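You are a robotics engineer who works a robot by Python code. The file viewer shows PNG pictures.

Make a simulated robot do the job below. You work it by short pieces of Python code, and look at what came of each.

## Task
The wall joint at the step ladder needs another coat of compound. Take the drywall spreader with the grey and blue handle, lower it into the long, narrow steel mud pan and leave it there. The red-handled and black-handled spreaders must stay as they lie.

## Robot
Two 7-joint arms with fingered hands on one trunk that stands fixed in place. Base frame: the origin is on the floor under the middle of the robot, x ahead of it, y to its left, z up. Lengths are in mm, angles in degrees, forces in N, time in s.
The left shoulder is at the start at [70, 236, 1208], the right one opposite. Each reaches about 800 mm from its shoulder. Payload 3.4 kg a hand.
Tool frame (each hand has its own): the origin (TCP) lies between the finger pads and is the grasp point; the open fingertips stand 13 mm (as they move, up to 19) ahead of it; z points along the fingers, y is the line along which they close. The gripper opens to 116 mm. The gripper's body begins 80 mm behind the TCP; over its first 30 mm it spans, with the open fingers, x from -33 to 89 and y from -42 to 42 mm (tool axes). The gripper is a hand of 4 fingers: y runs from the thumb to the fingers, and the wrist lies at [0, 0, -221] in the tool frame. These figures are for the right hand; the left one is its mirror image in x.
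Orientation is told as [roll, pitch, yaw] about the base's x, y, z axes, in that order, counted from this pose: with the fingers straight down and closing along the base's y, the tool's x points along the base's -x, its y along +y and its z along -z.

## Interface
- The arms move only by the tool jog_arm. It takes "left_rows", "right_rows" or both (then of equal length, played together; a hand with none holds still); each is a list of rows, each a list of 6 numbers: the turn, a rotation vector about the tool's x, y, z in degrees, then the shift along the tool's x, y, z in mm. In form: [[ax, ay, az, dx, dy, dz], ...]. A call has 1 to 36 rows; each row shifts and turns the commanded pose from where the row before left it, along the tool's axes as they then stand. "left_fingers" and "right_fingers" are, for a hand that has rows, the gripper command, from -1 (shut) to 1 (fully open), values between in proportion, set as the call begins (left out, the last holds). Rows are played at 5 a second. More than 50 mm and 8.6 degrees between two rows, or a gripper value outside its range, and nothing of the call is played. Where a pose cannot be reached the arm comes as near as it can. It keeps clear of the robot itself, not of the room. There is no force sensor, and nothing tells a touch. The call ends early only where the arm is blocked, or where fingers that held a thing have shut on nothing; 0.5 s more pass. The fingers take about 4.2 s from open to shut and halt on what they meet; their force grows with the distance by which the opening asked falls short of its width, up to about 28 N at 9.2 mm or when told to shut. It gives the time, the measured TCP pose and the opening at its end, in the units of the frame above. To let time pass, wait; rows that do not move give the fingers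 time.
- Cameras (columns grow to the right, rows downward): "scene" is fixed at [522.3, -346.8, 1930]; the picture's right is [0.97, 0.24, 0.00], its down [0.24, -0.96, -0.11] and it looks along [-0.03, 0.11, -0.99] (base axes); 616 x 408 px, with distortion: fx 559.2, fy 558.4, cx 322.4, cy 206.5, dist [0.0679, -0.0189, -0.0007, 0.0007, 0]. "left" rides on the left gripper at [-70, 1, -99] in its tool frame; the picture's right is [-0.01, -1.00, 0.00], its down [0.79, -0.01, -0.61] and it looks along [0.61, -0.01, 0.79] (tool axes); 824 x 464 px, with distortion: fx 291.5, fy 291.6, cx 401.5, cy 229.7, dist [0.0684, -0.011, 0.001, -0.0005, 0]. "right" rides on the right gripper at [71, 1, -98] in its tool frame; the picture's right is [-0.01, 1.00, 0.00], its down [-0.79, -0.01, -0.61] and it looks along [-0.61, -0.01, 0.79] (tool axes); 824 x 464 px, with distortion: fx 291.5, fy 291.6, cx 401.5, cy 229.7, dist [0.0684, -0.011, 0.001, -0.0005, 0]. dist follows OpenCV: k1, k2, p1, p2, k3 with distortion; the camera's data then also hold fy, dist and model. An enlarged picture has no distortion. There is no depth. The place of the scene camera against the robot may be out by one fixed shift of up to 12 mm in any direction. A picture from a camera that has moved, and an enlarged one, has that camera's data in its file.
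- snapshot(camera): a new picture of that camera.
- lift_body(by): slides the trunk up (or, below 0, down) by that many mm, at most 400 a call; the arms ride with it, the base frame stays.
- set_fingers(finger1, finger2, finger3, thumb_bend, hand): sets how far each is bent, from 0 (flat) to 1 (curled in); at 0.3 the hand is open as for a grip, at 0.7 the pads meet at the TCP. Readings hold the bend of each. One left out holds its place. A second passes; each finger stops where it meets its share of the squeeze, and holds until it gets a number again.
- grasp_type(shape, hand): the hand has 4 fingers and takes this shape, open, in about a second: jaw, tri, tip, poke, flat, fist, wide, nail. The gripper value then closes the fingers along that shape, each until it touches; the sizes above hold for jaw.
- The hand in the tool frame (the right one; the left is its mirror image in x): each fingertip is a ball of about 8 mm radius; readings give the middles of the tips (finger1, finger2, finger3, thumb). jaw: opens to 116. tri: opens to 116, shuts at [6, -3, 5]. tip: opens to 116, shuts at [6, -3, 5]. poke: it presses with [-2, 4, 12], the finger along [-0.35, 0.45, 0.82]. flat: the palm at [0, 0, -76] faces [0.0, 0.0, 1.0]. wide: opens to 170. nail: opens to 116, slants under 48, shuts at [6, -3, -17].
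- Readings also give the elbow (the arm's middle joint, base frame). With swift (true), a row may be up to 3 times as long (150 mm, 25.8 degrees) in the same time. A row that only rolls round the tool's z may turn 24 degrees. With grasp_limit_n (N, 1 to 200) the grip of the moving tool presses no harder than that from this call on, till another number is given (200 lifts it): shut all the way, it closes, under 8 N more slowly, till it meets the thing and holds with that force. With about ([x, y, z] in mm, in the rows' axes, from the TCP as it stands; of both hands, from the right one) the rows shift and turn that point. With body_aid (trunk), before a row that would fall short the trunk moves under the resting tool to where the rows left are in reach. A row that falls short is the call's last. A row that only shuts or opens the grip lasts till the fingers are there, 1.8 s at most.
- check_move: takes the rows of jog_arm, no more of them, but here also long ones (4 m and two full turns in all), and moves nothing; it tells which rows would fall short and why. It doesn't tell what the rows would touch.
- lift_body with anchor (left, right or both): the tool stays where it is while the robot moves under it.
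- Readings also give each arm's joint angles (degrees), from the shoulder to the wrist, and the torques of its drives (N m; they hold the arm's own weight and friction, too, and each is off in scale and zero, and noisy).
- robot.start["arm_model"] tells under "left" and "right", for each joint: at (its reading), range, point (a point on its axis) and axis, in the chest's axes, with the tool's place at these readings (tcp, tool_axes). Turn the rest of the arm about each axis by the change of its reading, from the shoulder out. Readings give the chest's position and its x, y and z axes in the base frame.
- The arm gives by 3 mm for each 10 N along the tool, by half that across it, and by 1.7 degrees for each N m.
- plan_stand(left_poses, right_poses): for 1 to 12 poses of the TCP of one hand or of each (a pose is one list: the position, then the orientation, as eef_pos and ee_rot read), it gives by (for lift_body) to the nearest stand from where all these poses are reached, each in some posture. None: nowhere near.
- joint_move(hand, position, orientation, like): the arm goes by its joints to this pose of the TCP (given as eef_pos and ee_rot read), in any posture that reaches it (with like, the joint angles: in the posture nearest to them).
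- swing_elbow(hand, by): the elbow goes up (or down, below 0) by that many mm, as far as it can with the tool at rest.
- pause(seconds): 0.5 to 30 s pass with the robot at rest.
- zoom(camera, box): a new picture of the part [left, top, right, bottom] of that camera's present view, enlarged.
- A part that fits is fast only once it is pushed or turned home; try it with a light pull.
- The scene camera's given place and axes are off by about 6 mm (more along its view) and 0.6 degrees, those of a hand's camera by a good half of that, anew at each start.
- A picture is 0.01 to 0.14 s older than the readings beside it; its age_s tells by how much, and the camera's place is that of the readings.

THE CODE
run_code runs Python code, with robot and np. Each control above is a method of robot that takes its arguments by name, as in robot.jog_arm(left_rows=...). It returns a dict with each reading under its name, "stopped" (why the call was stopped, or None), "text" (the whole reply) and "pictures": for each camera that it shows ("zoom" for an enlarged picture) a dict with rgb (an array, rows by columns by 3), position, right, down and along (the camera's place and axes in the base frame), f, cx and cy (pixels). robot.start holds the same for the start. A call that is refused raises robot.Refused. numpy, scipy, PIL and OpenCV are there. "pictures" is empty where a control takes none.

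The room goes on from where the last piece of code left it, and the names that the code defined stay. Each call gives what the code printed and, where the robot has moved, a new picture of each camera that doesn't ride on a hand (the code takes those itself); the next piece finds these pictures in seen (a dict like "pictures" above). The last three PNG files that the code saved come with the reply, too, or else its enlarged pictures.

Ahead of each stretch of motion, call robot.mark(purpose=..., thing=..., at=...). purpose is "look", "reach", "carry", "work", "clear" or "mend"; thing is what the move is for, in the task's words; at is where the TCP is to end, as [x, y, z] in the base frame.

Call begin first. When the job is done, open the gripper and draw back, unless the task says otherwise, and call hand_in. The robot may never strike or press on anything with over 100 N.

Request:
begin()

```text
The code runs in /workdir/runs/start0.
time_s: 0.0
left_eef_pos: [486.5, -25.2, 1257.3]
left_ee_rot: [0.1, 0.0, 0.1]
left_grip_width: 115.9
left_shape: jaw
left_bend: [0.3, 0.3, 0.3, 0.3]
left_fingertips: [[-18.6, 65.5, 4.7], [20.0, 66.0, 4.8], [19.0, -65.5, 5.5], [-18.6, -65.9, 4.8]]
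left_joint angles: [120.3, -5.7, -83.0, 42.2, -71.1, 114.1, -36.1]
left_joint torques: [18.4, 1.86, 2.62, -1.75, -0.04, 0.05, -0.02]
left_elbow: [301.2, 183.6, 1349.4]
right_eef_pos: [264.8, -316.2, 1353.6]
right_ee_rot: [0.1, -0.1, 0.1]
right_grip_width: 115.9
right_shape: jaw
right_bend: [0.3, 0.3, 0.3, 0.3]
right_fingertips: [[18.9, 66.4, 5.2], [-18.1, 66.0, 4.6], [-17.8, -66.1, 4.7], [18.9, -65.0, 5.6]]
right_joint angles: [22.9, 143.2, 16.7, 98.1, -27.4, 114.8, 110.1]
right_joint torques: [2.03, 4.47, 3.34, -3.83, 0.05, 0.04, -0.05]
right_elbow: [7.6, -391.6, 1424.5]
trunk travel left (down, up): [-715.0, 225.0]
chest position: [2.0, -1.4, 1208.4]
chest axes: [[1.0, 0.0002, -0.0019], [-0.0002, 1.0, 0.0013], [0.0019, -0.0013, 1.0]]
at 0 s; pictures: scene
```

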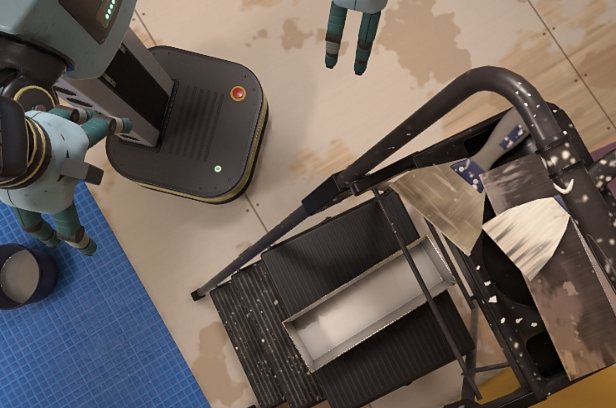

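```python
from PIL import Image
import json
print(robot.start.keys())
print(robot.start['arm_model'])
for c in ['left','right']:
    r=robot.snapshot(camera=c)
    p=r['pictures'][c]
    print({k:v for k,v in p.items() if k!='rgb'})
    Image.fromarray(p['rgb']).save(c+'0.png')
r=robot.zoom(camera='scene',box=[370,60,616,300])
print({k:v for k,v in r['pictures']['zoom'].items() if k!='rgb'})
Image.fromarray(r['pictures']['zoom']['rgb']).save('z0.png')
```

```text
dict_keys(['stopped', 'text', 'time_s', 'left_eef_pos', 'left_ee_rot', 'left_grip_width', 'left_shape', 'left_bend', 'left_fingertips', 'left_joint angles', 'left_joint torques', 'left_elbow', 'right_eef_pos', 'right_ee_rot', 'right_grip_width', 'right_shape', 'right_bend', 'right_fingertips', 'right_joint angles', 'right_joint torques', 'right_elbow', 'trunk travel left (down, up)', 'chest position', 'chest axes', 'pictures', 'arm_model'])
{'left': {'at': [120.26, -5.68, -83.01, 42.16, -71.14, 114.07, -36.12], 'range': [[-66.0, 170.0], [-23.0, 147.0], [-147.0, 147.0], [2.0, 144.0], [-164.0, 164.0], [-115.0, 115.0], [-172.0, 172.0]], 'point': [[67.7, 170.8, 0.0], [67.7, 237.7, -0.1], [138.1, 229.6, 41.2], [298.3, 182.5, 139.2], [370.2, 130.1, 187.6], [481.3, -21.7, 272.4], [481.5, -21.8, 217.4]], 'axis': [[0.0, -1.0, 0.0013], [-0.5056, 0.0011, 0.8628], [-0.8585, 0.0982, -0.5032], [0.4915, -0.1222, -0.8623], [-0.5383, 0.7357, -0.411], [0.8067, 0.591, 0.0012], [-0.0031, 0.0021, 1.0]], 'slides': [False, False, False, False, False, False, False], 'tcp': [482.0, -22.2, 51.0], 'tool_axes': [[-1.0, -0.0019, -0.0031], [-0.0019, 1.0, -0.0021], [0.0031, -0.0021, -1.0]]}, 'right': {'at': [22.89, 143.19, 16.7, 98.09, -27.43, 114.85, 110.13], 'range': [[-66.0, 170.0], [-23.0, 147.0], [-147.0, 147.0], [2.0, 144.0], [-164.0,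 164.0], [-115.0, 115.0], [-172.0, 172.0]], 'point': [[67.7, -167.6, 0.4], [67.7, -234.5, 0.5], [42.0, -283.6, 61.1], [5.5, -391.5, 217.6], [82.5, -377.2, 281.8], [258.0, -312.7, 369.1], [258.2, -312.8, 314.1]], 'axis': [[0.0, -1.0, 0.0013], [-0.9205, -0.0005, -0.3907], [-0.3128, -0.5982, 0.7378], [-0.4887, 0.7674, 0.4151], [0.8503, 0.3126, 0.4233], [-0.3439, 0.939, -0.0026], [0.004, -0.0012, -1.0]], 'slides': [False, False, False, False, False, False, False], 'tcp': [258.8, -313.0, 147.7], 'tool_axes': [[-1.0, 0.0002, -0.004], [0.0002, 1.0, -0.0012], [0.004, -0.0012, -1.0]]}}
{'position': array([ 556.2,  -23.5, 1355.5]), 'right': array([ 1.100e-02, -9.999e-01, -4.000e-04]), 'down': array([-0.7953, -0.009 ,  0.6062]), 'along': array([-0.6061, -0.0064, -0.7953]), 'f': 291.5, 'cx': 401.5, 'cy': 229.7, 'fy': 291.6, 'dist': array([ 0.0684, -0.011 ,  0.001 , -0.0005,  0.    ]), 'model': 'radial', 'age_s': 0.046}
{'position': array([ 194.1, -315.9, 1452.4]), 'right': array([0.0086, 1.    , 0.0011]), 'down': array([ 0.7951, -0.0075,  0.6064]), 'along': array([ 0.6064, -0.0042, -0.7952]), 'f': 291.5, 'cx': 401.5, 'cy': 229.7, 'fy': 291.6, 'dist': array([ 0.0684, -0.011 ,  0.001 , -0.0005,  0.    ]), 'model': 'radial', 'age_s': 0.047}
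{'position': array([ 522.3, -346.8, 1930. ]), 'right': array([0.9703, 0.2418, 0.    ]), 'down': array([ 0.2402, -0.964 , -0.114 ]), 'along': array([-0.0276,  0.1107, -0.9935]), 'f': 959.5, 'cx': 70.6, 'cy': 250.2, 'age_s': 0.035}
at 0 s; pictures: left0.png, right0.png, z0.png
```

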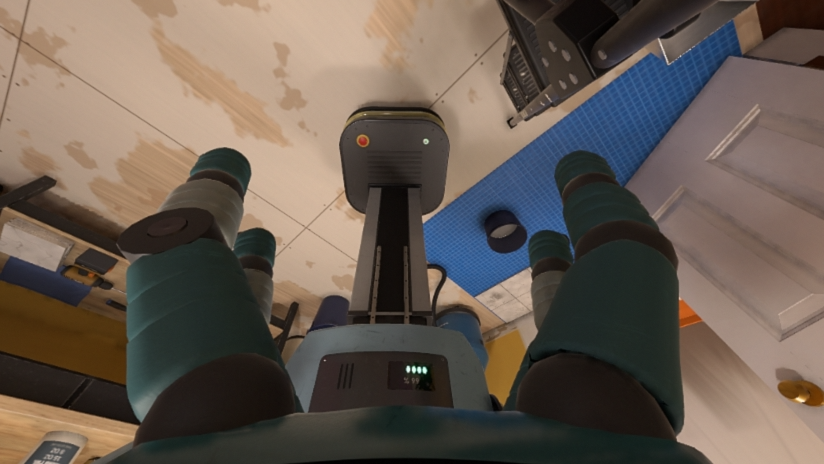

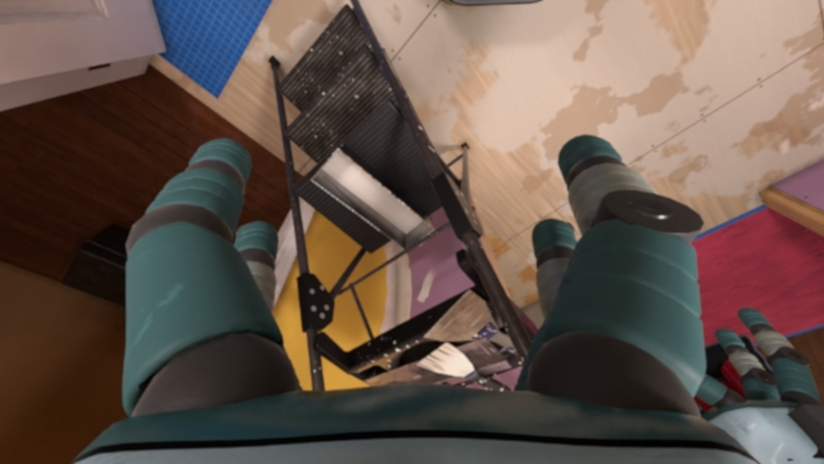

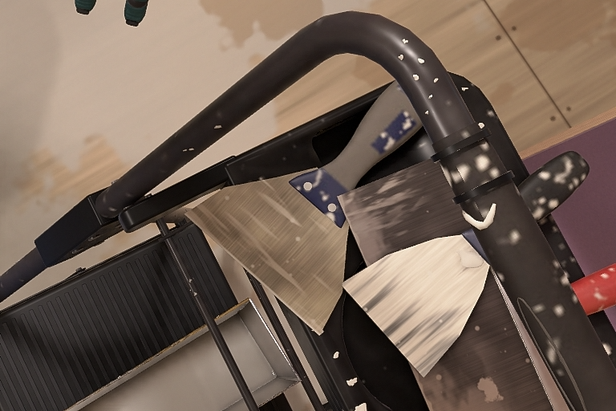

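```python
import cv2
pics={}
def Z(cam,box,name,scale=2):
    r=robot.zoom(camera=cam,box=box)
    p=r['pictures']['zoom']; pics[name]=p
    im=Image.fromarray(p['rgb'])
    im=im.resize((im.width*scale,im.height*scale),Image.LANCZOS)
    im.save(name+'.png')
    print(name,p['rgb'].shape,{k:v for k,v in p.items() if k!='rgb'})
    return p
Z('scene',[380,90,560,270],'s1')
Z('scene',[260,210,480,390],'s2')
Z('right',[400,270,540,400],'r1')
```

```text
s1 (411, 616, 3) {'position': array([ 522.3, -346.8, 1930. ]), 'right': array([0.9703, 0.2418, 0.    ]), 'down': array([ 0.2402, -0.964 , -0.114 ]), 'along': array([-0.0276,  0.1107, -0.9935]), 'f': 1278.2, 'cx': -25.8, 'cy': 265.5, 'age_s': 0.035}
s2 (411, 616, 3) {'position': array([ 522.3, -346.8, 1930. ]), 'right': array([0.9703, 0.2418, 0.    ]), 'down': array([ 0.2402, -0.964 , -0.114 ]), 'along': array([-0.0276,  0.1107, -0.9935]), 'f': 1282.9, 'cx': 199.8, 'cy': -8.0, 'age_s': 0.035}
r1 (460, 824, 3) {'position': array([ 194.1, -315.9, 1452.4]), 'right': array([0.0086, 1.    , 0.0011]), 'down': array([ 0.7951, -0.0075,  0.6064]), 'along': array([ 0.6064, -0.0042, -0.7952]), 'f': 1056.7, 'cx': 167.3, 'cy': -143.7, 'age_s': 0.047}
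at 0 s; pictures: s1.png, s2.png, r1.png
```

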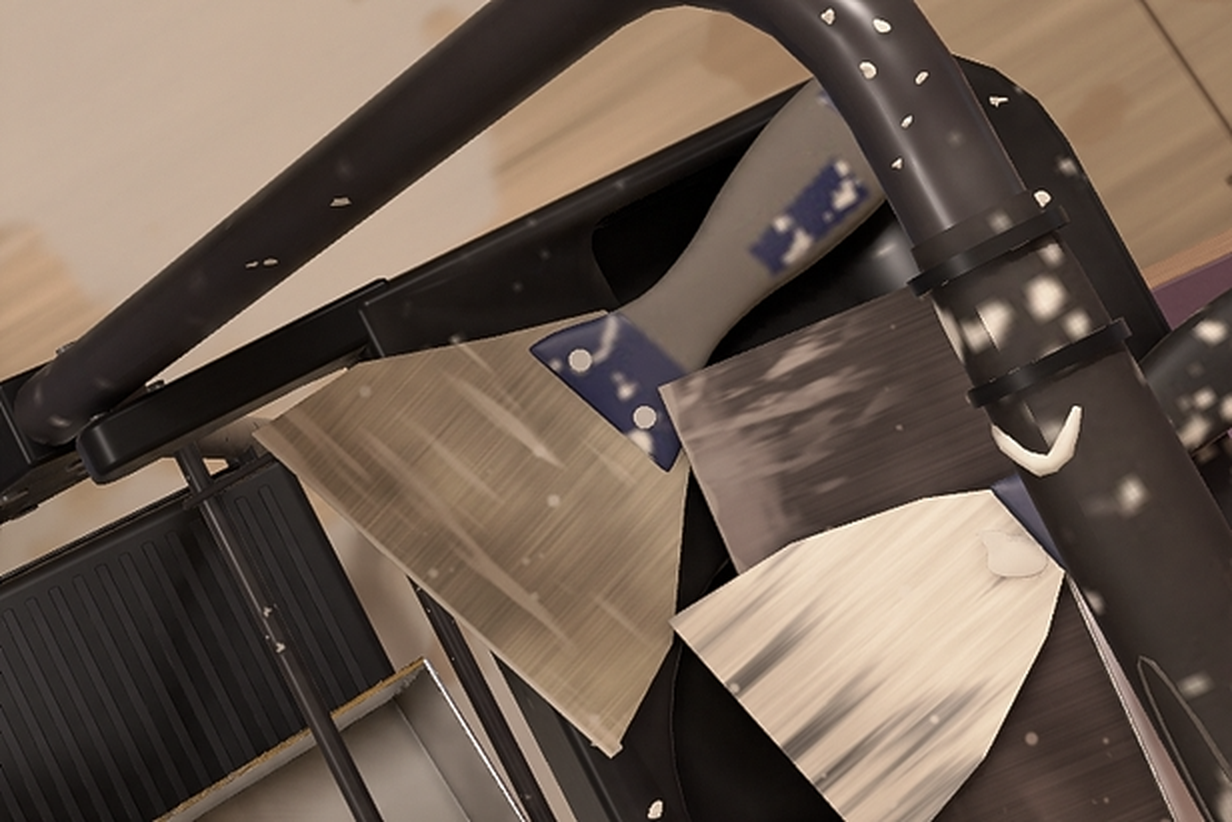

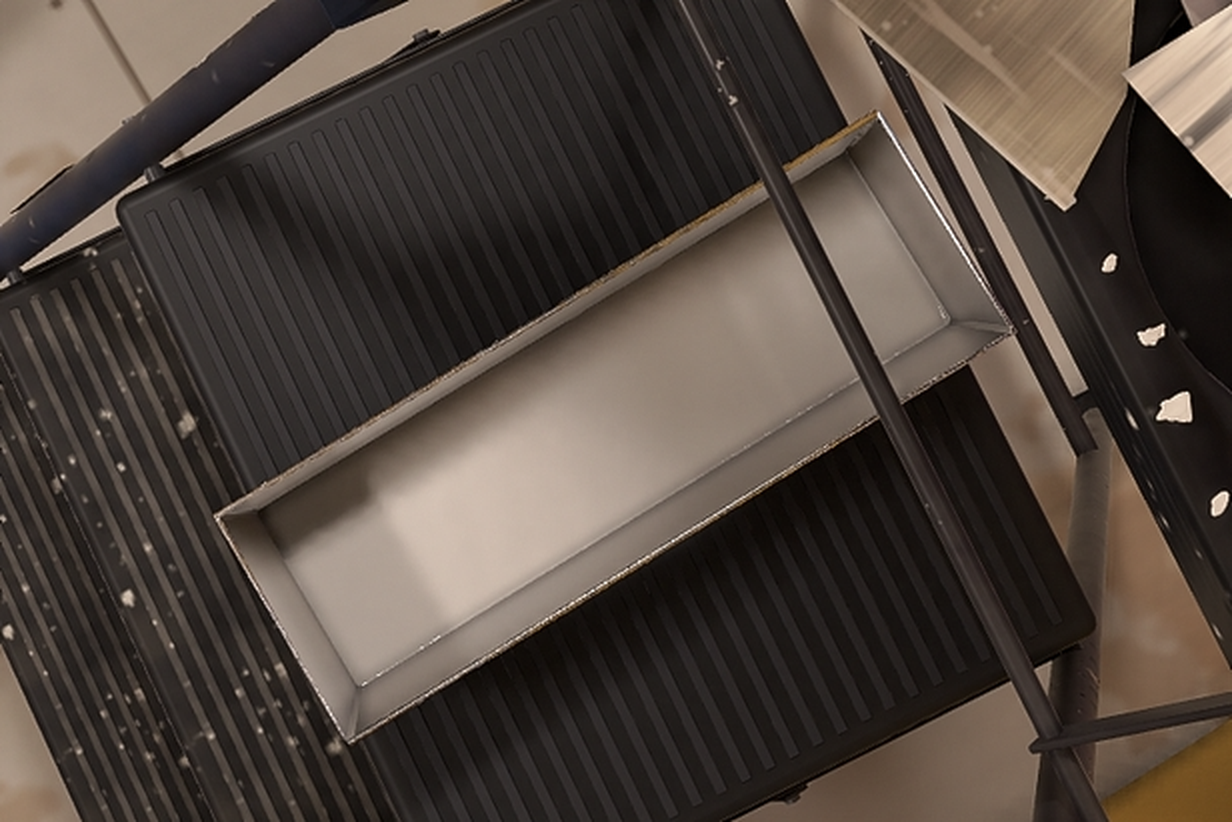

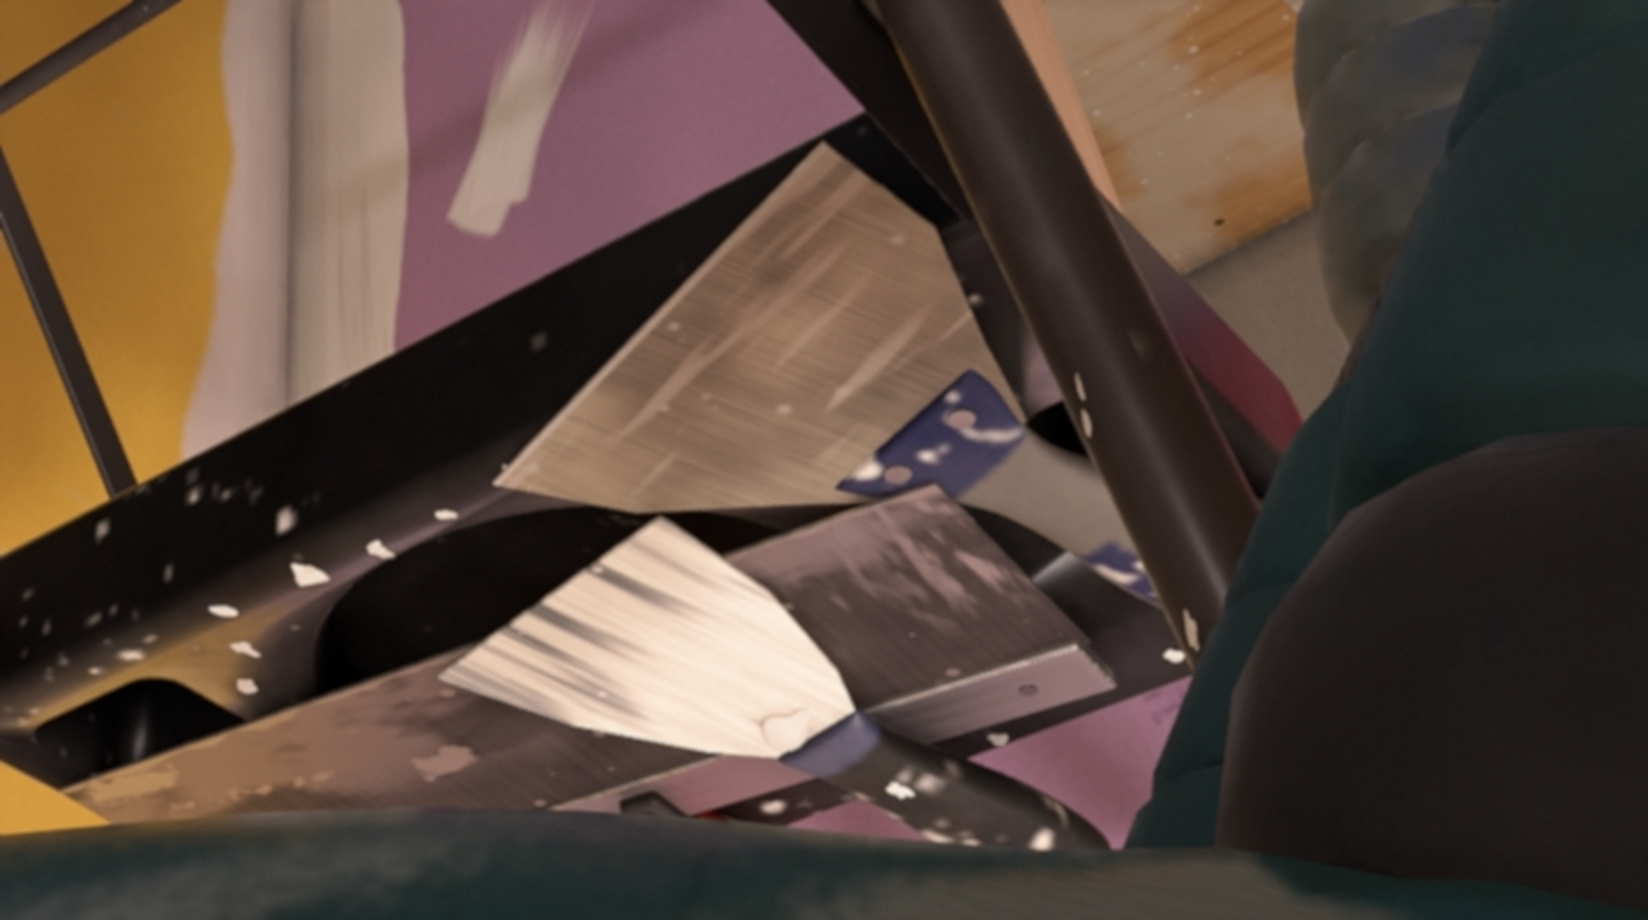

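```python
def ray(p,uv,scale=2):
    u=(uv[0]+0.5)/scale-0.5; v=(uv[1]+0.5)/scale-0.5
    if 'dist' in p:
        K=np.array([[p['f'],0,p['cx']],[0,p['fy'],p['cy']],[0,0,1]])
        x,y=cv2.undistortPoints(np.array([[[u,v]]],float),K,np.array(p['dist']))[0,0]
    else:
        x=(u-p['cx'])/p['f']; y=(v-p['cy'])/p['f']
    d=np.array(p['along'])+x*np.array(p['right'])+y*np.array(p['down'])
    return np.array(p['position'],float),d/np.linalg.norm(d)
def tri(*obs):
    A=np.zeros((3,3));b=np.zeros(3);R=[]
    for o in obs:
        c,d=ray(pics[o[0]],o[1],*(o[2:]));M=np.eye(3)-np.outer(d,d);A+=M;b+=M@c;R.append((c,M))
    X=np.linalg.solve(A,b)
    return X.round(1),[round(float(np.linalg.norm(M@(X-c))),1) for c,M in R]
def atz(name,uv,z,scale=2):
    c,d=ray(pics[name],uv,scale); return (c+d*(z-c[2])/d[2]).round(1)
def proj(p,X,scale=2):
    X=np.atleast_2d(np.array(X,float))-np.array(p['position'])
    x=X@np.array(p['right'])/(X@np.array(p['along'])); y=X@np.array(p['down'])/(X@np.array(p['along']))
    if 'dist' in p:
        k1,k2,p1,p2,k3=p['dist'];r2=x*x+y*y;f=1+k1*r2+k2*r2*r2
        x,y=x*f+2*p1*x*y+p2*(r2+2*x*x),y*f+p1*(r2+2*y*y)+2*p2*x*y
    return (np.stack([x*p['f']+p['cx'],y*p.get('fy',p['f'])+p['cy']],1)+0.5)*scale-0.5
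for n,a,b in [('A',(253,433),(826,143)),('B',(612,757),(494,484)),('riv1',(580,360),(961,419)),('riv2',(644,417),(897,474)),('bl1',(530,348),(972,369)),('bl2',(669,471),(836,489)),('big',(659,387),(936,484)),('wh',(670,624),(660,516)),('wh2',(992,490),(858,712)),('wh3',(1063,568),(781,757)),('railspot',(340,202),(1190,628)),('railspot2',(262,263),(1084,405))]:
    print(n,tri(('s1',a),('r1',b)))
Z('right',[280,120,480,280],'r2')
Z('scene',[440,50,616,200],'s3')
Z('left',[480,0,780,140],'l1')
```

```text
A (array([ 587.5, -200.2, 1109.4]), [0.0, 0.0])
B (array([ 721.5, -275.4, 1115. ]), [0.4, 0.4])
riv1 (array([ 682.9, -154. , 1121.3]), [0.1, 0.1])
riv2 (array([ 706.6, -167.5, 1122.2]), [0.1, 0.1])
bl1 (array([ 667.3, -152.9, 1116.9]), [0.1, 0.1])
bl2 (array([ 718.8, -181.8, 1118.9]), [0.0, 0.0])
big (array([ 708.8, -157.1, 1123.9]), [0.0, 0.0])
wh (array([ 729.1, -229.8, 1120.4]), [0.1, 0.1])
wh2 (array([ 815.8, -165.1, 1131.3]), [0.5, 0.5])
wh3 (array([ 842.2, -184.5, 1131.6]), [0.0, 0.0])
railspot (array([ 586.2, -153. , 1233.6]), [0.3, 0.3])
railspot2 (array([ 571.8, -165.2, 1193.5]), [0.3, 0.3])
r2 (460, 824, 3) {'position': array([ 194.1, -315.9, 1452.4]), 'right': array([0.0086, 1.    , 0.0011]), 'down': array([ 0.7951, -0.0075,  0.6064]), 'along': array([ 0.6064, -0.0042, -0.7952]), 'f': 843.9, 'cx': 472.7, 'cy': 314.7, 'age_s': 0.047}
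s3 (411, 616, 3) {'position': array([ 522.3, -346.8, 1930. ]), 'right': array([0.9703, 0.2418, 0.    ]), 'down': array([ 0.2402, -0.964 , -0.114 ]), 'along': array([-0.0276,  0.1107, -0.9935]), 'f': 1540.8, 'cx': -250.0, 'cy': 427.9, 'age_s': 0.035}
l1 (460, 824, 3) {'position': array([ 556.2,  -23.5, 1355.5]), 'right': array([ 1.100e-02, -9.999e-01, -4.000e-04]), 'down': array([-0.7953, -0.009 ,  0.6062]), 'along': array([-0.6061, -0.0064, -0.7953]), 'f': 870.8, 'cx': -226.4, 'cy': 674.4, 'age_s': 0.046}
at 0 s; pictures: r2.png, s3.png, l1.png
```

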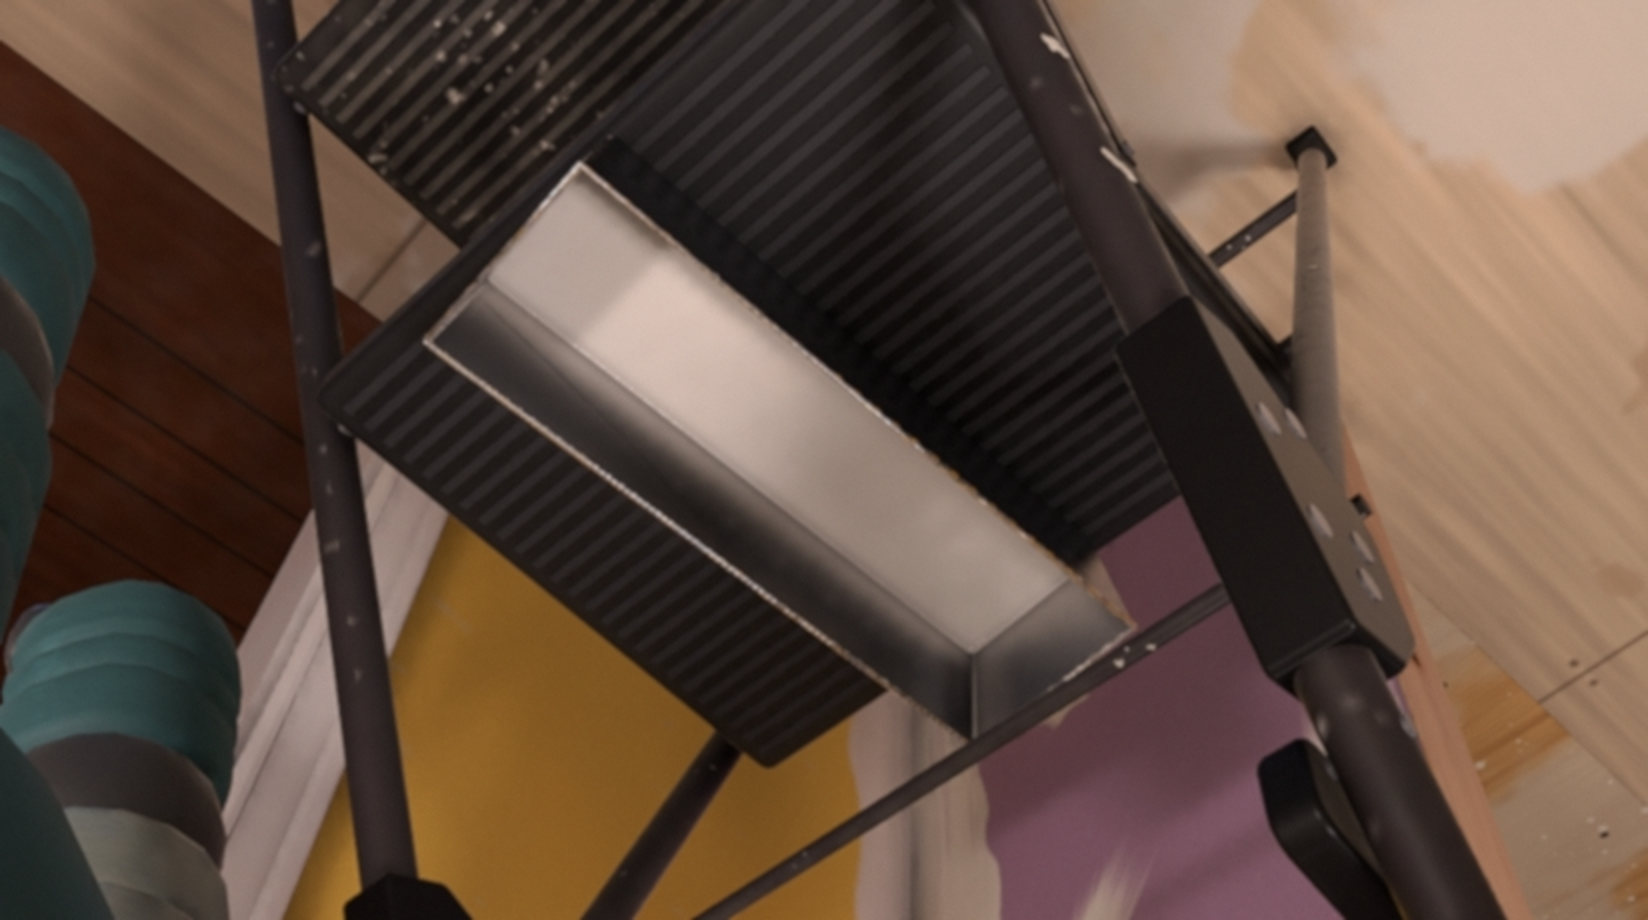

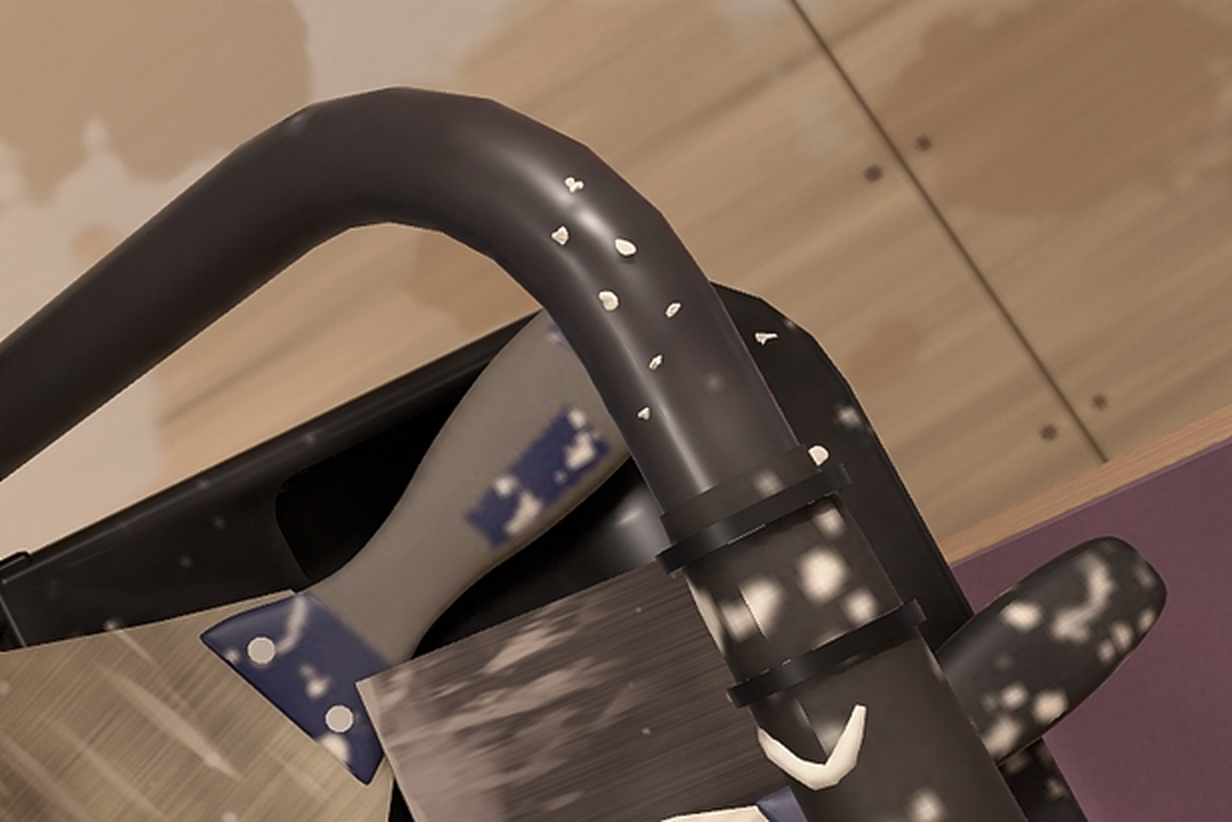

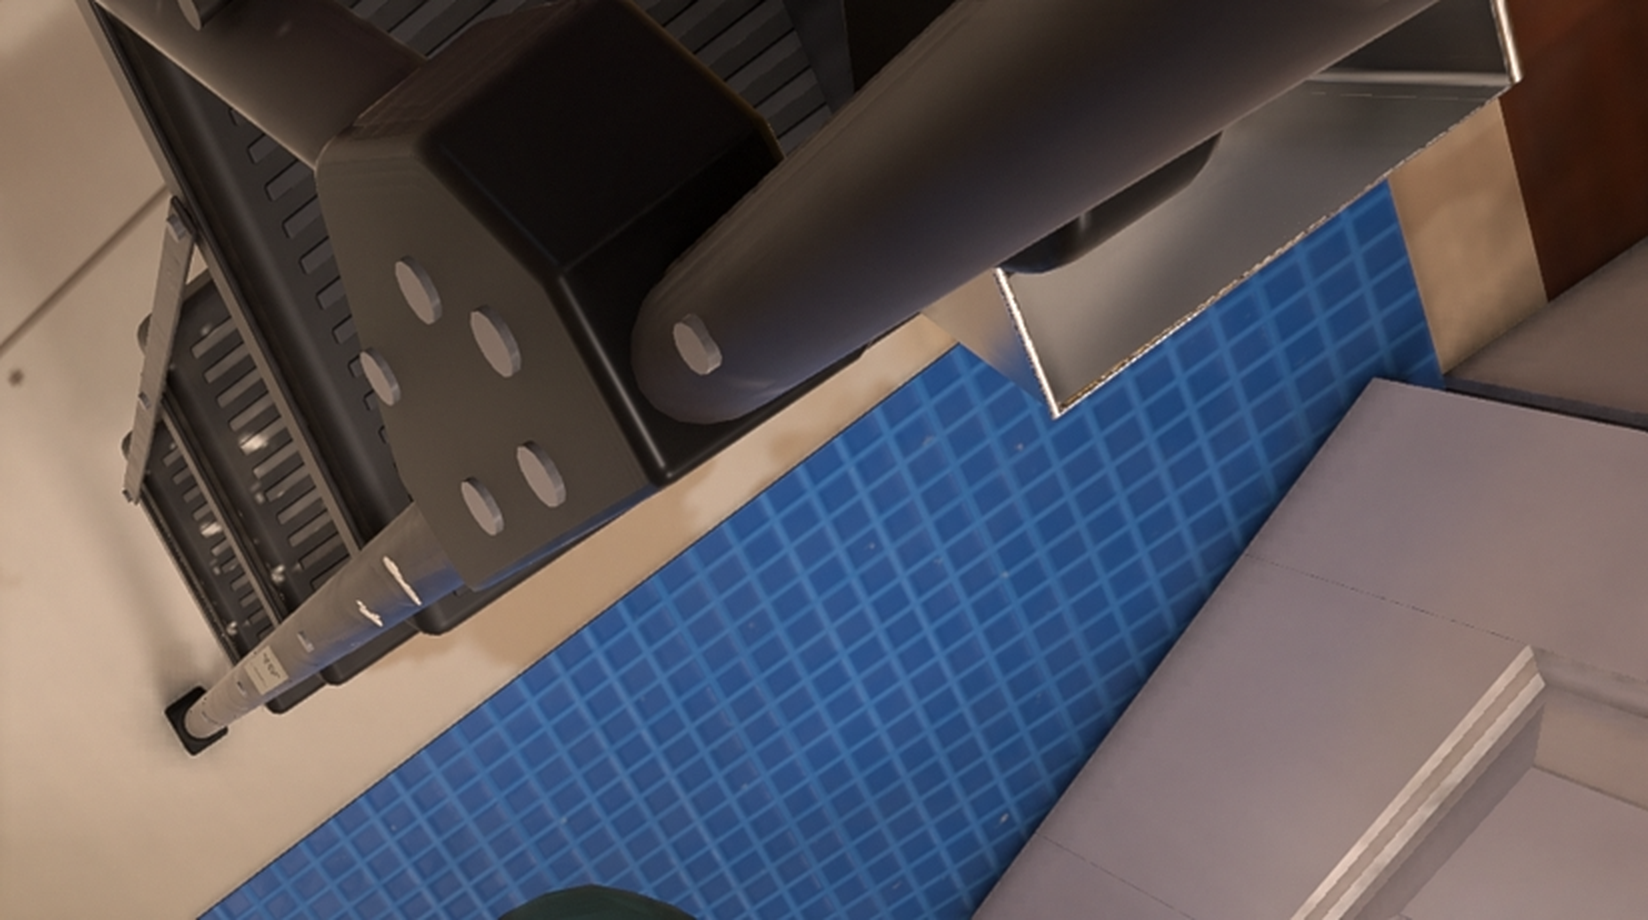

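```python
print('near-left top',tri(('s2',(216,517)),('r2',(581,163))),tri(('s2',(216,517)),('l1',(1057,416))),tri(('r2',(581,163)),('l1',(1057,416))))
print('near-right top',tri(('s2',(349,742)),('r2',(425,342))),tri(('s2',(349,742)),('l1',(1518,79))),tri(('r2',(425,342)),('l1',(1518,79))))
print('far-left top',tri(('s2',(877,113)),('r2',(1135,627))))
print('far-right top',tri(('s2',(1015,331)),('r2',(975,742))))
print('far-right bot',tri(('s2',(949,321)),('r2',(973,654))))
print('near-right bot',tri(('s2',(360,686)),('r2',(487,282))))
print('rod spots',tri(('s2',(733,101)),('r2',(1120,662))),tri(('s2',(720,64)),('r2',(1150,647))))
print('plat corner',tri(('s2',(1092,632)),('r2',(768,766))))
Z('scene',[300,120,480,260],'s4')
Z('scene',[420,230,616,408],'s5')
Z('right',[260,230,460,400],'r3')
```

```text
near-left top (array([ 467.8, -469.9,  767.5]), [1.2, 1.2]) (array([ 469. , -467.2,  782.8]), [0.1, 0.1]) (array([ 466.5, -471.2,  774.7]), [2.3, 2.3])
near-right top (array([ 548.8, -549.9,  772.1]), [1.7, 1.7]) (array([ 549.5, -546.4,  783.2]), [0.4, 0.4]) (array([ 548.7, -552.2,  774.7]), [1.9, 1.9])
far-left top (array([ 713.6, -222.8,  769.9]), [0.6, 0.6])
far-right top (array([ 797. , -303.4,  762.2]), [1.1, 1.1])
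far-right bot (array([ 778.4, -304. ,  708.7]), [0.8, 0.8])
near-right bot (array([ 549. , -535. ,  711.3]), [2.0, 2.0])
rod spots (array([ 635.3, -245.5,  897. ]), [0.4, 0.4]) (array([ 626.7, -232.9,  897.9]), [1.0, 1.0])
plat corner (array([ 880.5, -428.8,  687.3]), [0.1, 0.1])
s4 (411, 616, 3) {'position': array([ 522.3, -346.8, 1930. ]), 'right': array([0.9703, 0.2418, 0.    ]), 'down': array([ 0.2402, -0.964 , -0.114 ]), 'along': array([-0.0276,  0.1107, -0.9935]), 'f': 1640.0, 'cx': 111.1, 'cy': 253.5, 'age_s': 0.035}
s5 (411, 616, 3) {'position': array([ 522.3, -346.8, 1930. ]), 'right': array([0.9703, 0.2418, 0.    ]), 'down': array([ 0.2402, -0.964 , -0.114 ]), 'along': array([-0.0276,  0.1107, -0.9935]), 'f': 1300.3, 'cx': -123.1, 'cy': -54.2, 'age_s': 0.035}
r3 (460, 824, 3) {'position': array([ 194.1, -315.9, 1452.4]), 'right': array([0.0086, 1.    , 0.0011]), 'down': array([ 0.7951, -0.0075,  0.6064]), 'along': array([ 0.6064, -0.0042, -0.7952]), 'f': 807.6, 'cx': 524.1, 'cy': -0.7, 'age_s': 0.047}
at 0 s; pictures: s4.png, s5.png, r3.png
```

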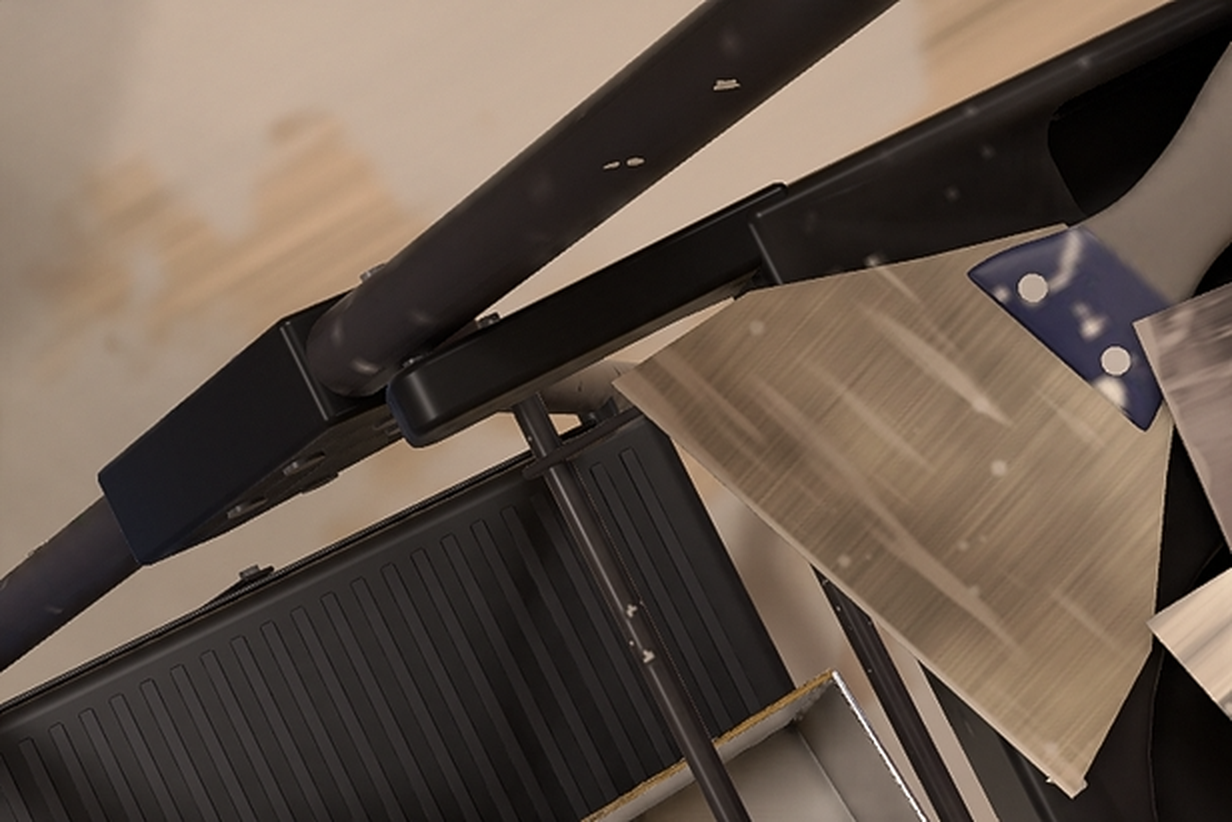

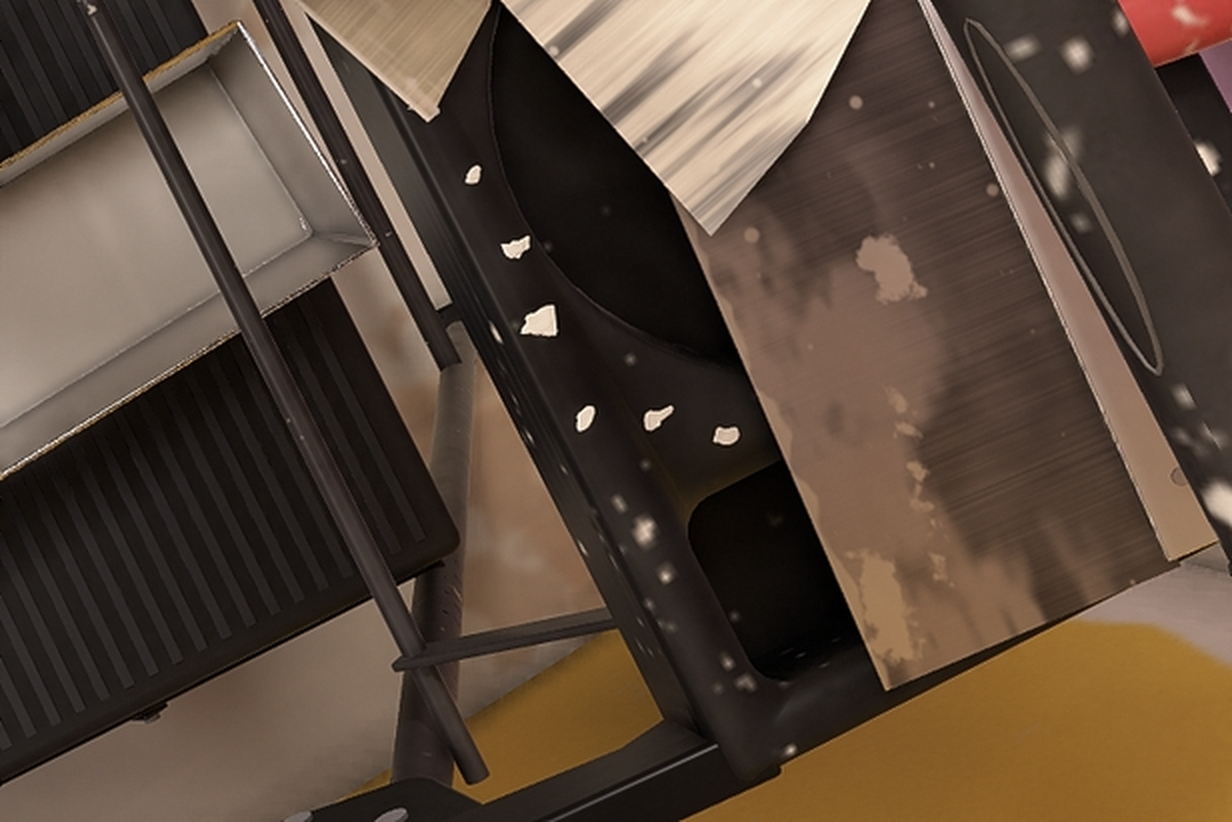

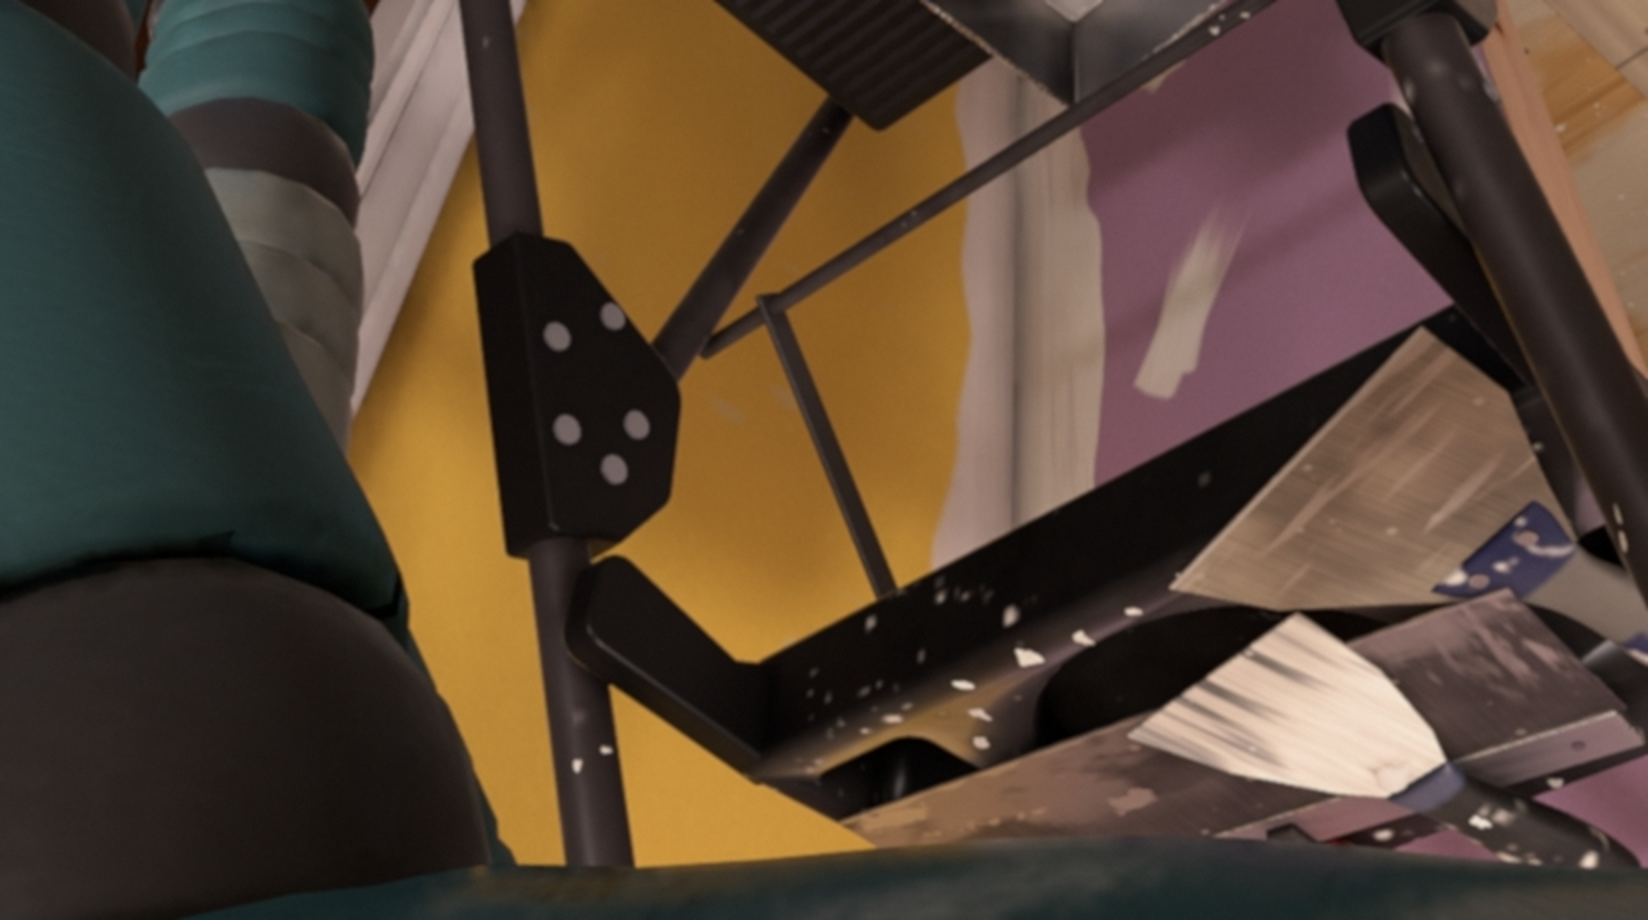

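```python
Z('scene',[0,80,180,270],'s6')
Z('right',[680,290,824,464],'r4')
p=Z('scene',[430,135,530,205],'s7')
g=(255*(p['rgb']/255.)**0.55).astype(np.uint8)
Image.fromarray(g).resize((1232,822),Image.LANCZOS).save('s7.png')
```

```text
s6 (411, 616, 3) {'position': array([ 522.3, -346.8, 1930. ]), 'right': array([0.9703, 0.2418, 0.    ]), 'down': array([ 0.2402, -0.964 , -0.114 ]), 'along': array([-0.0276,  0.1107, -0.9935]), 'f': 1214.9, 'cx': 690.3, 'cy': 273.0, 'age_s': 0.035}
r4 (460, 824, 3) {'position': array([ 194.1, -315.9, 1452.4]), 'right': array([0.0086, 1.    , 0.0011]), 'down': array([ 0.7951, -0.0075,  0.6064]), 'along': array([ 0.6064, -0.0042, -0.7952]), 'f': 822.8, 'cx': -318.1, 'cy': -155.2, 'age_s': 0.047}
s7 (411, 616, 3) {'position': array([ 522.3, -346.8, 1930. ]), 'right': array([0.9703, 0.2418, 0.    ]), 'down': array([ 0.2402, -0.964 , -0.114 ]), 'along': array([-0.0276,  0.1107, -0.9935]), 'f': 3284.0, 'cx': -610.6, 'cy': 418.8, 'age_s': 0.035}
at 0 s; pictures: s6.png, r4.png, s7.png
```

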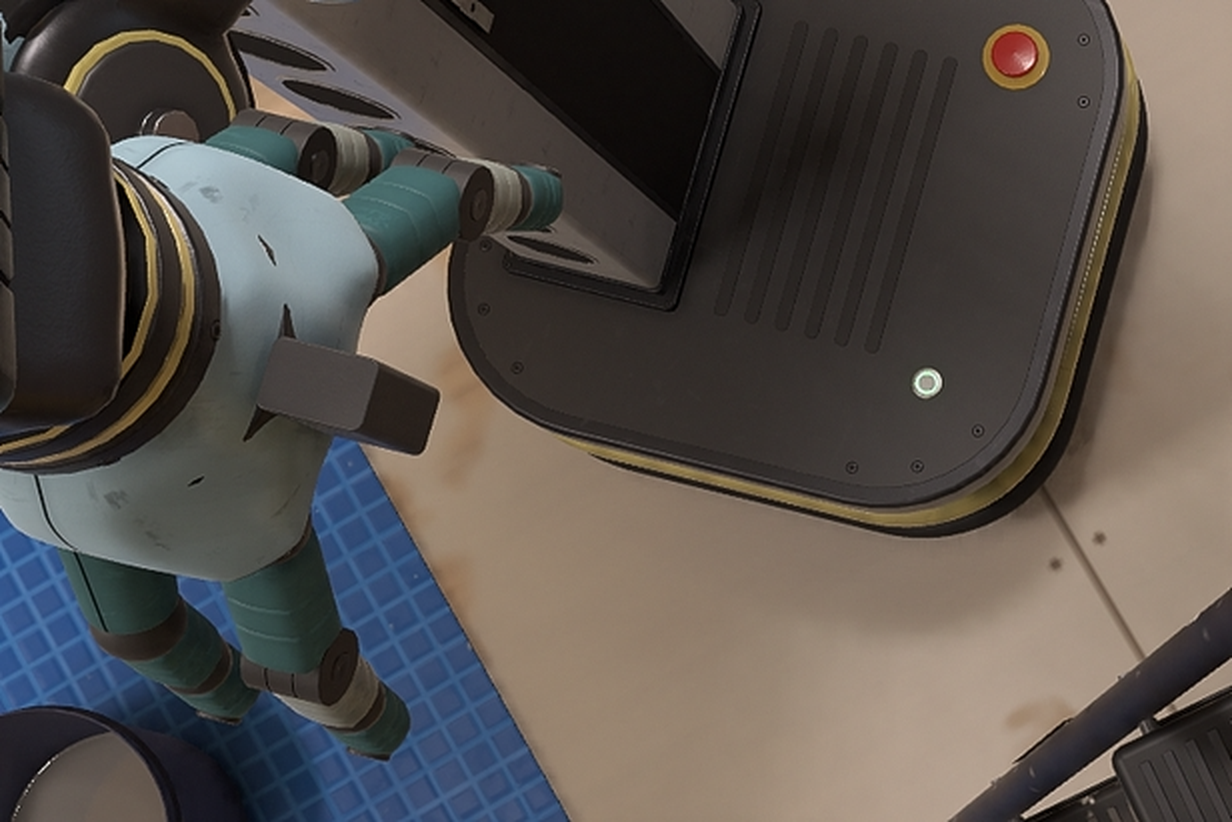

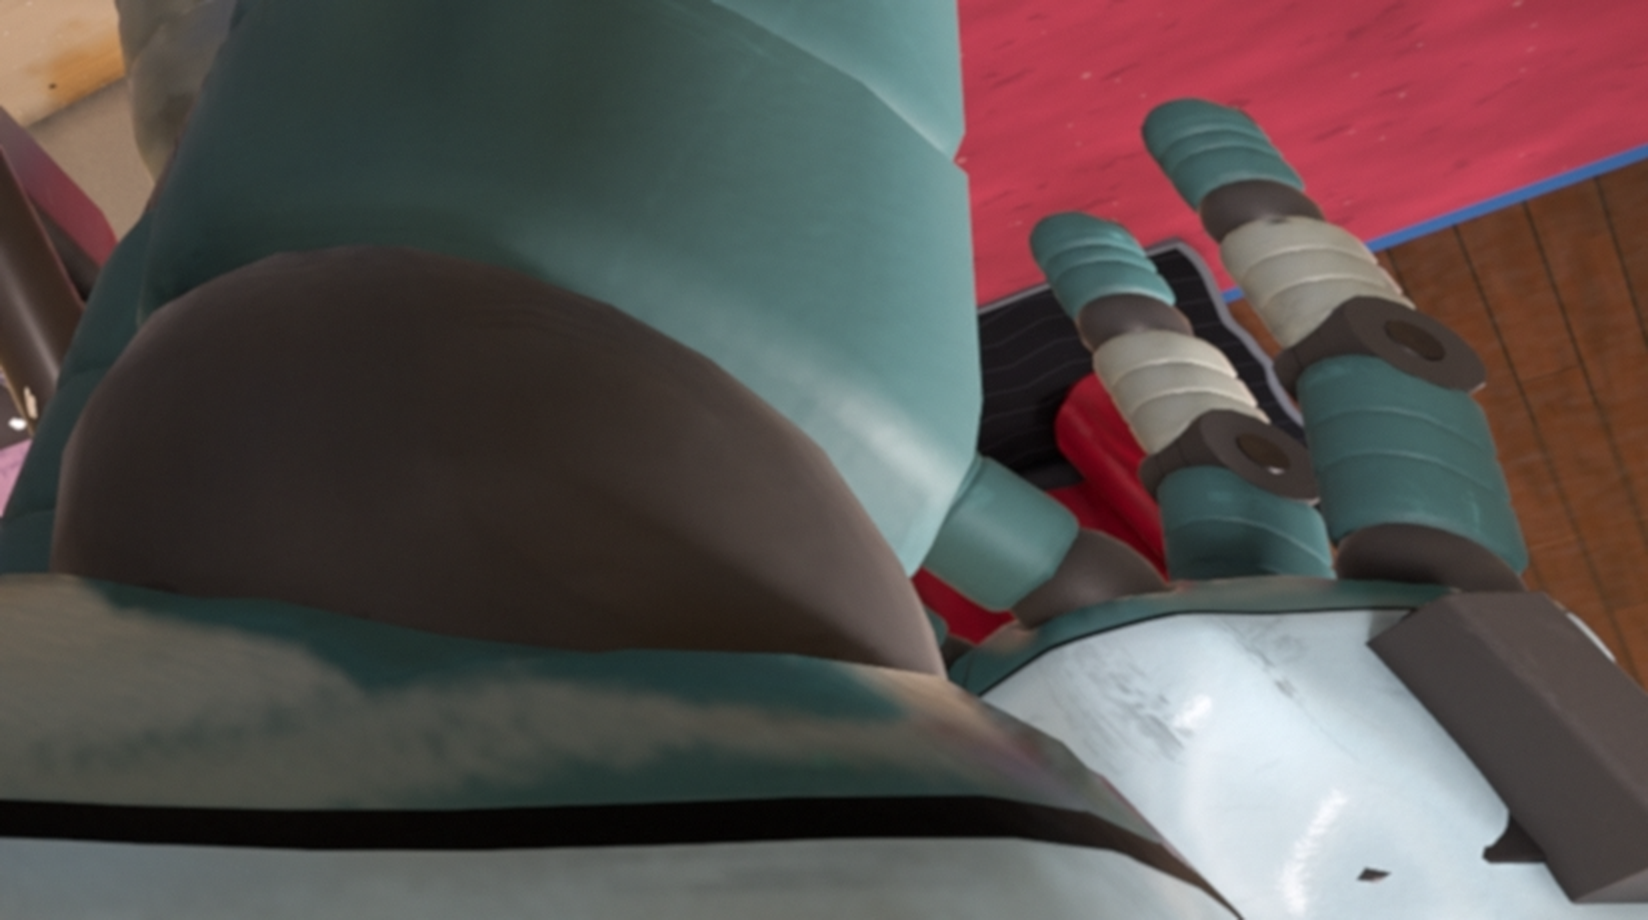

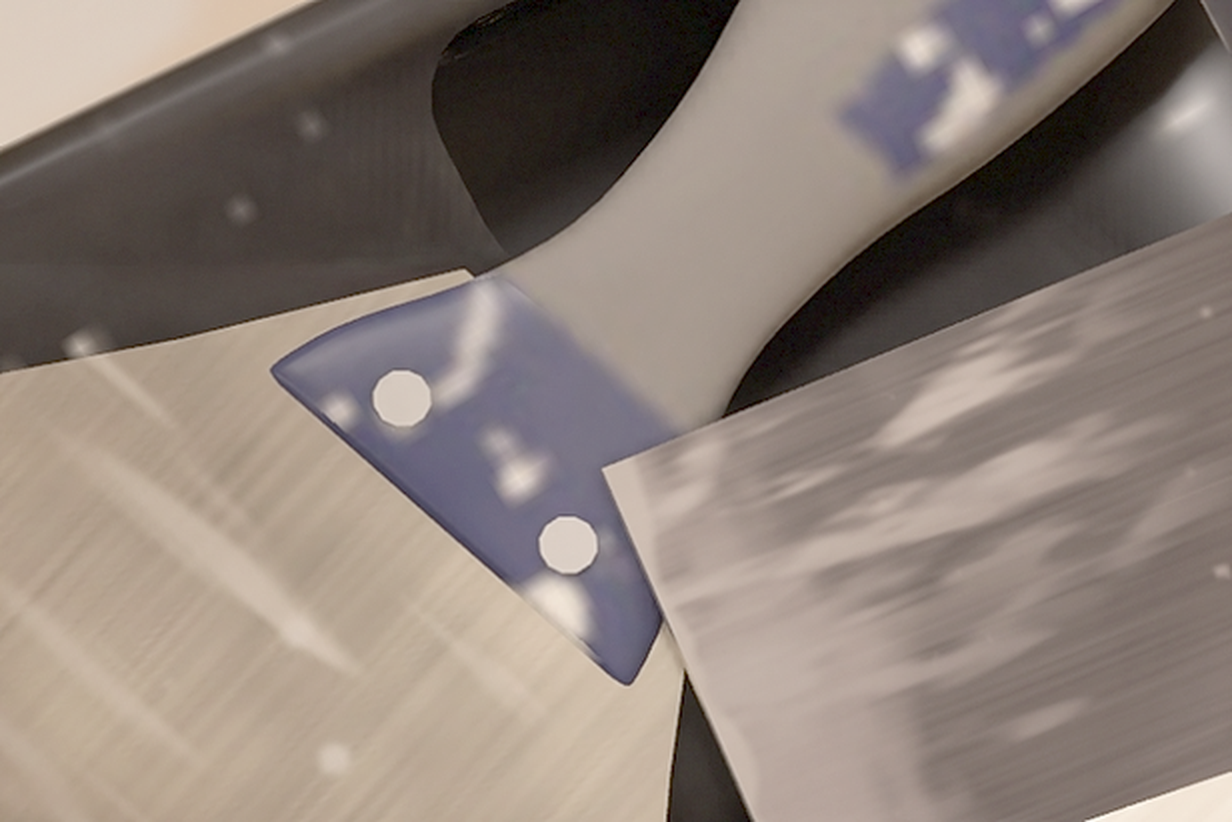

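```python
def ZG(cam,box,name,gam=0.5):
    r=robot.zoom(camera=cam,box=box)
    p=r['pictures']['zoom']; pics[name]=p
    g=(255*(p['rgb']/255.)**gam).astype(np.uint8)
    im=Image.fromarray(g); im.resize((im.width*2,im.height*2),Image.LANCZOS).save(name+'.png')
    return p
ZG('scene',[340,150,500,270],'s8')
ZG('right',[410,240,520,350],'r5')
ZG('scene',[440,230,600,400],'s9')
```

```text
at 0 s; pictures: s8.png, r5.png, s9.png
```

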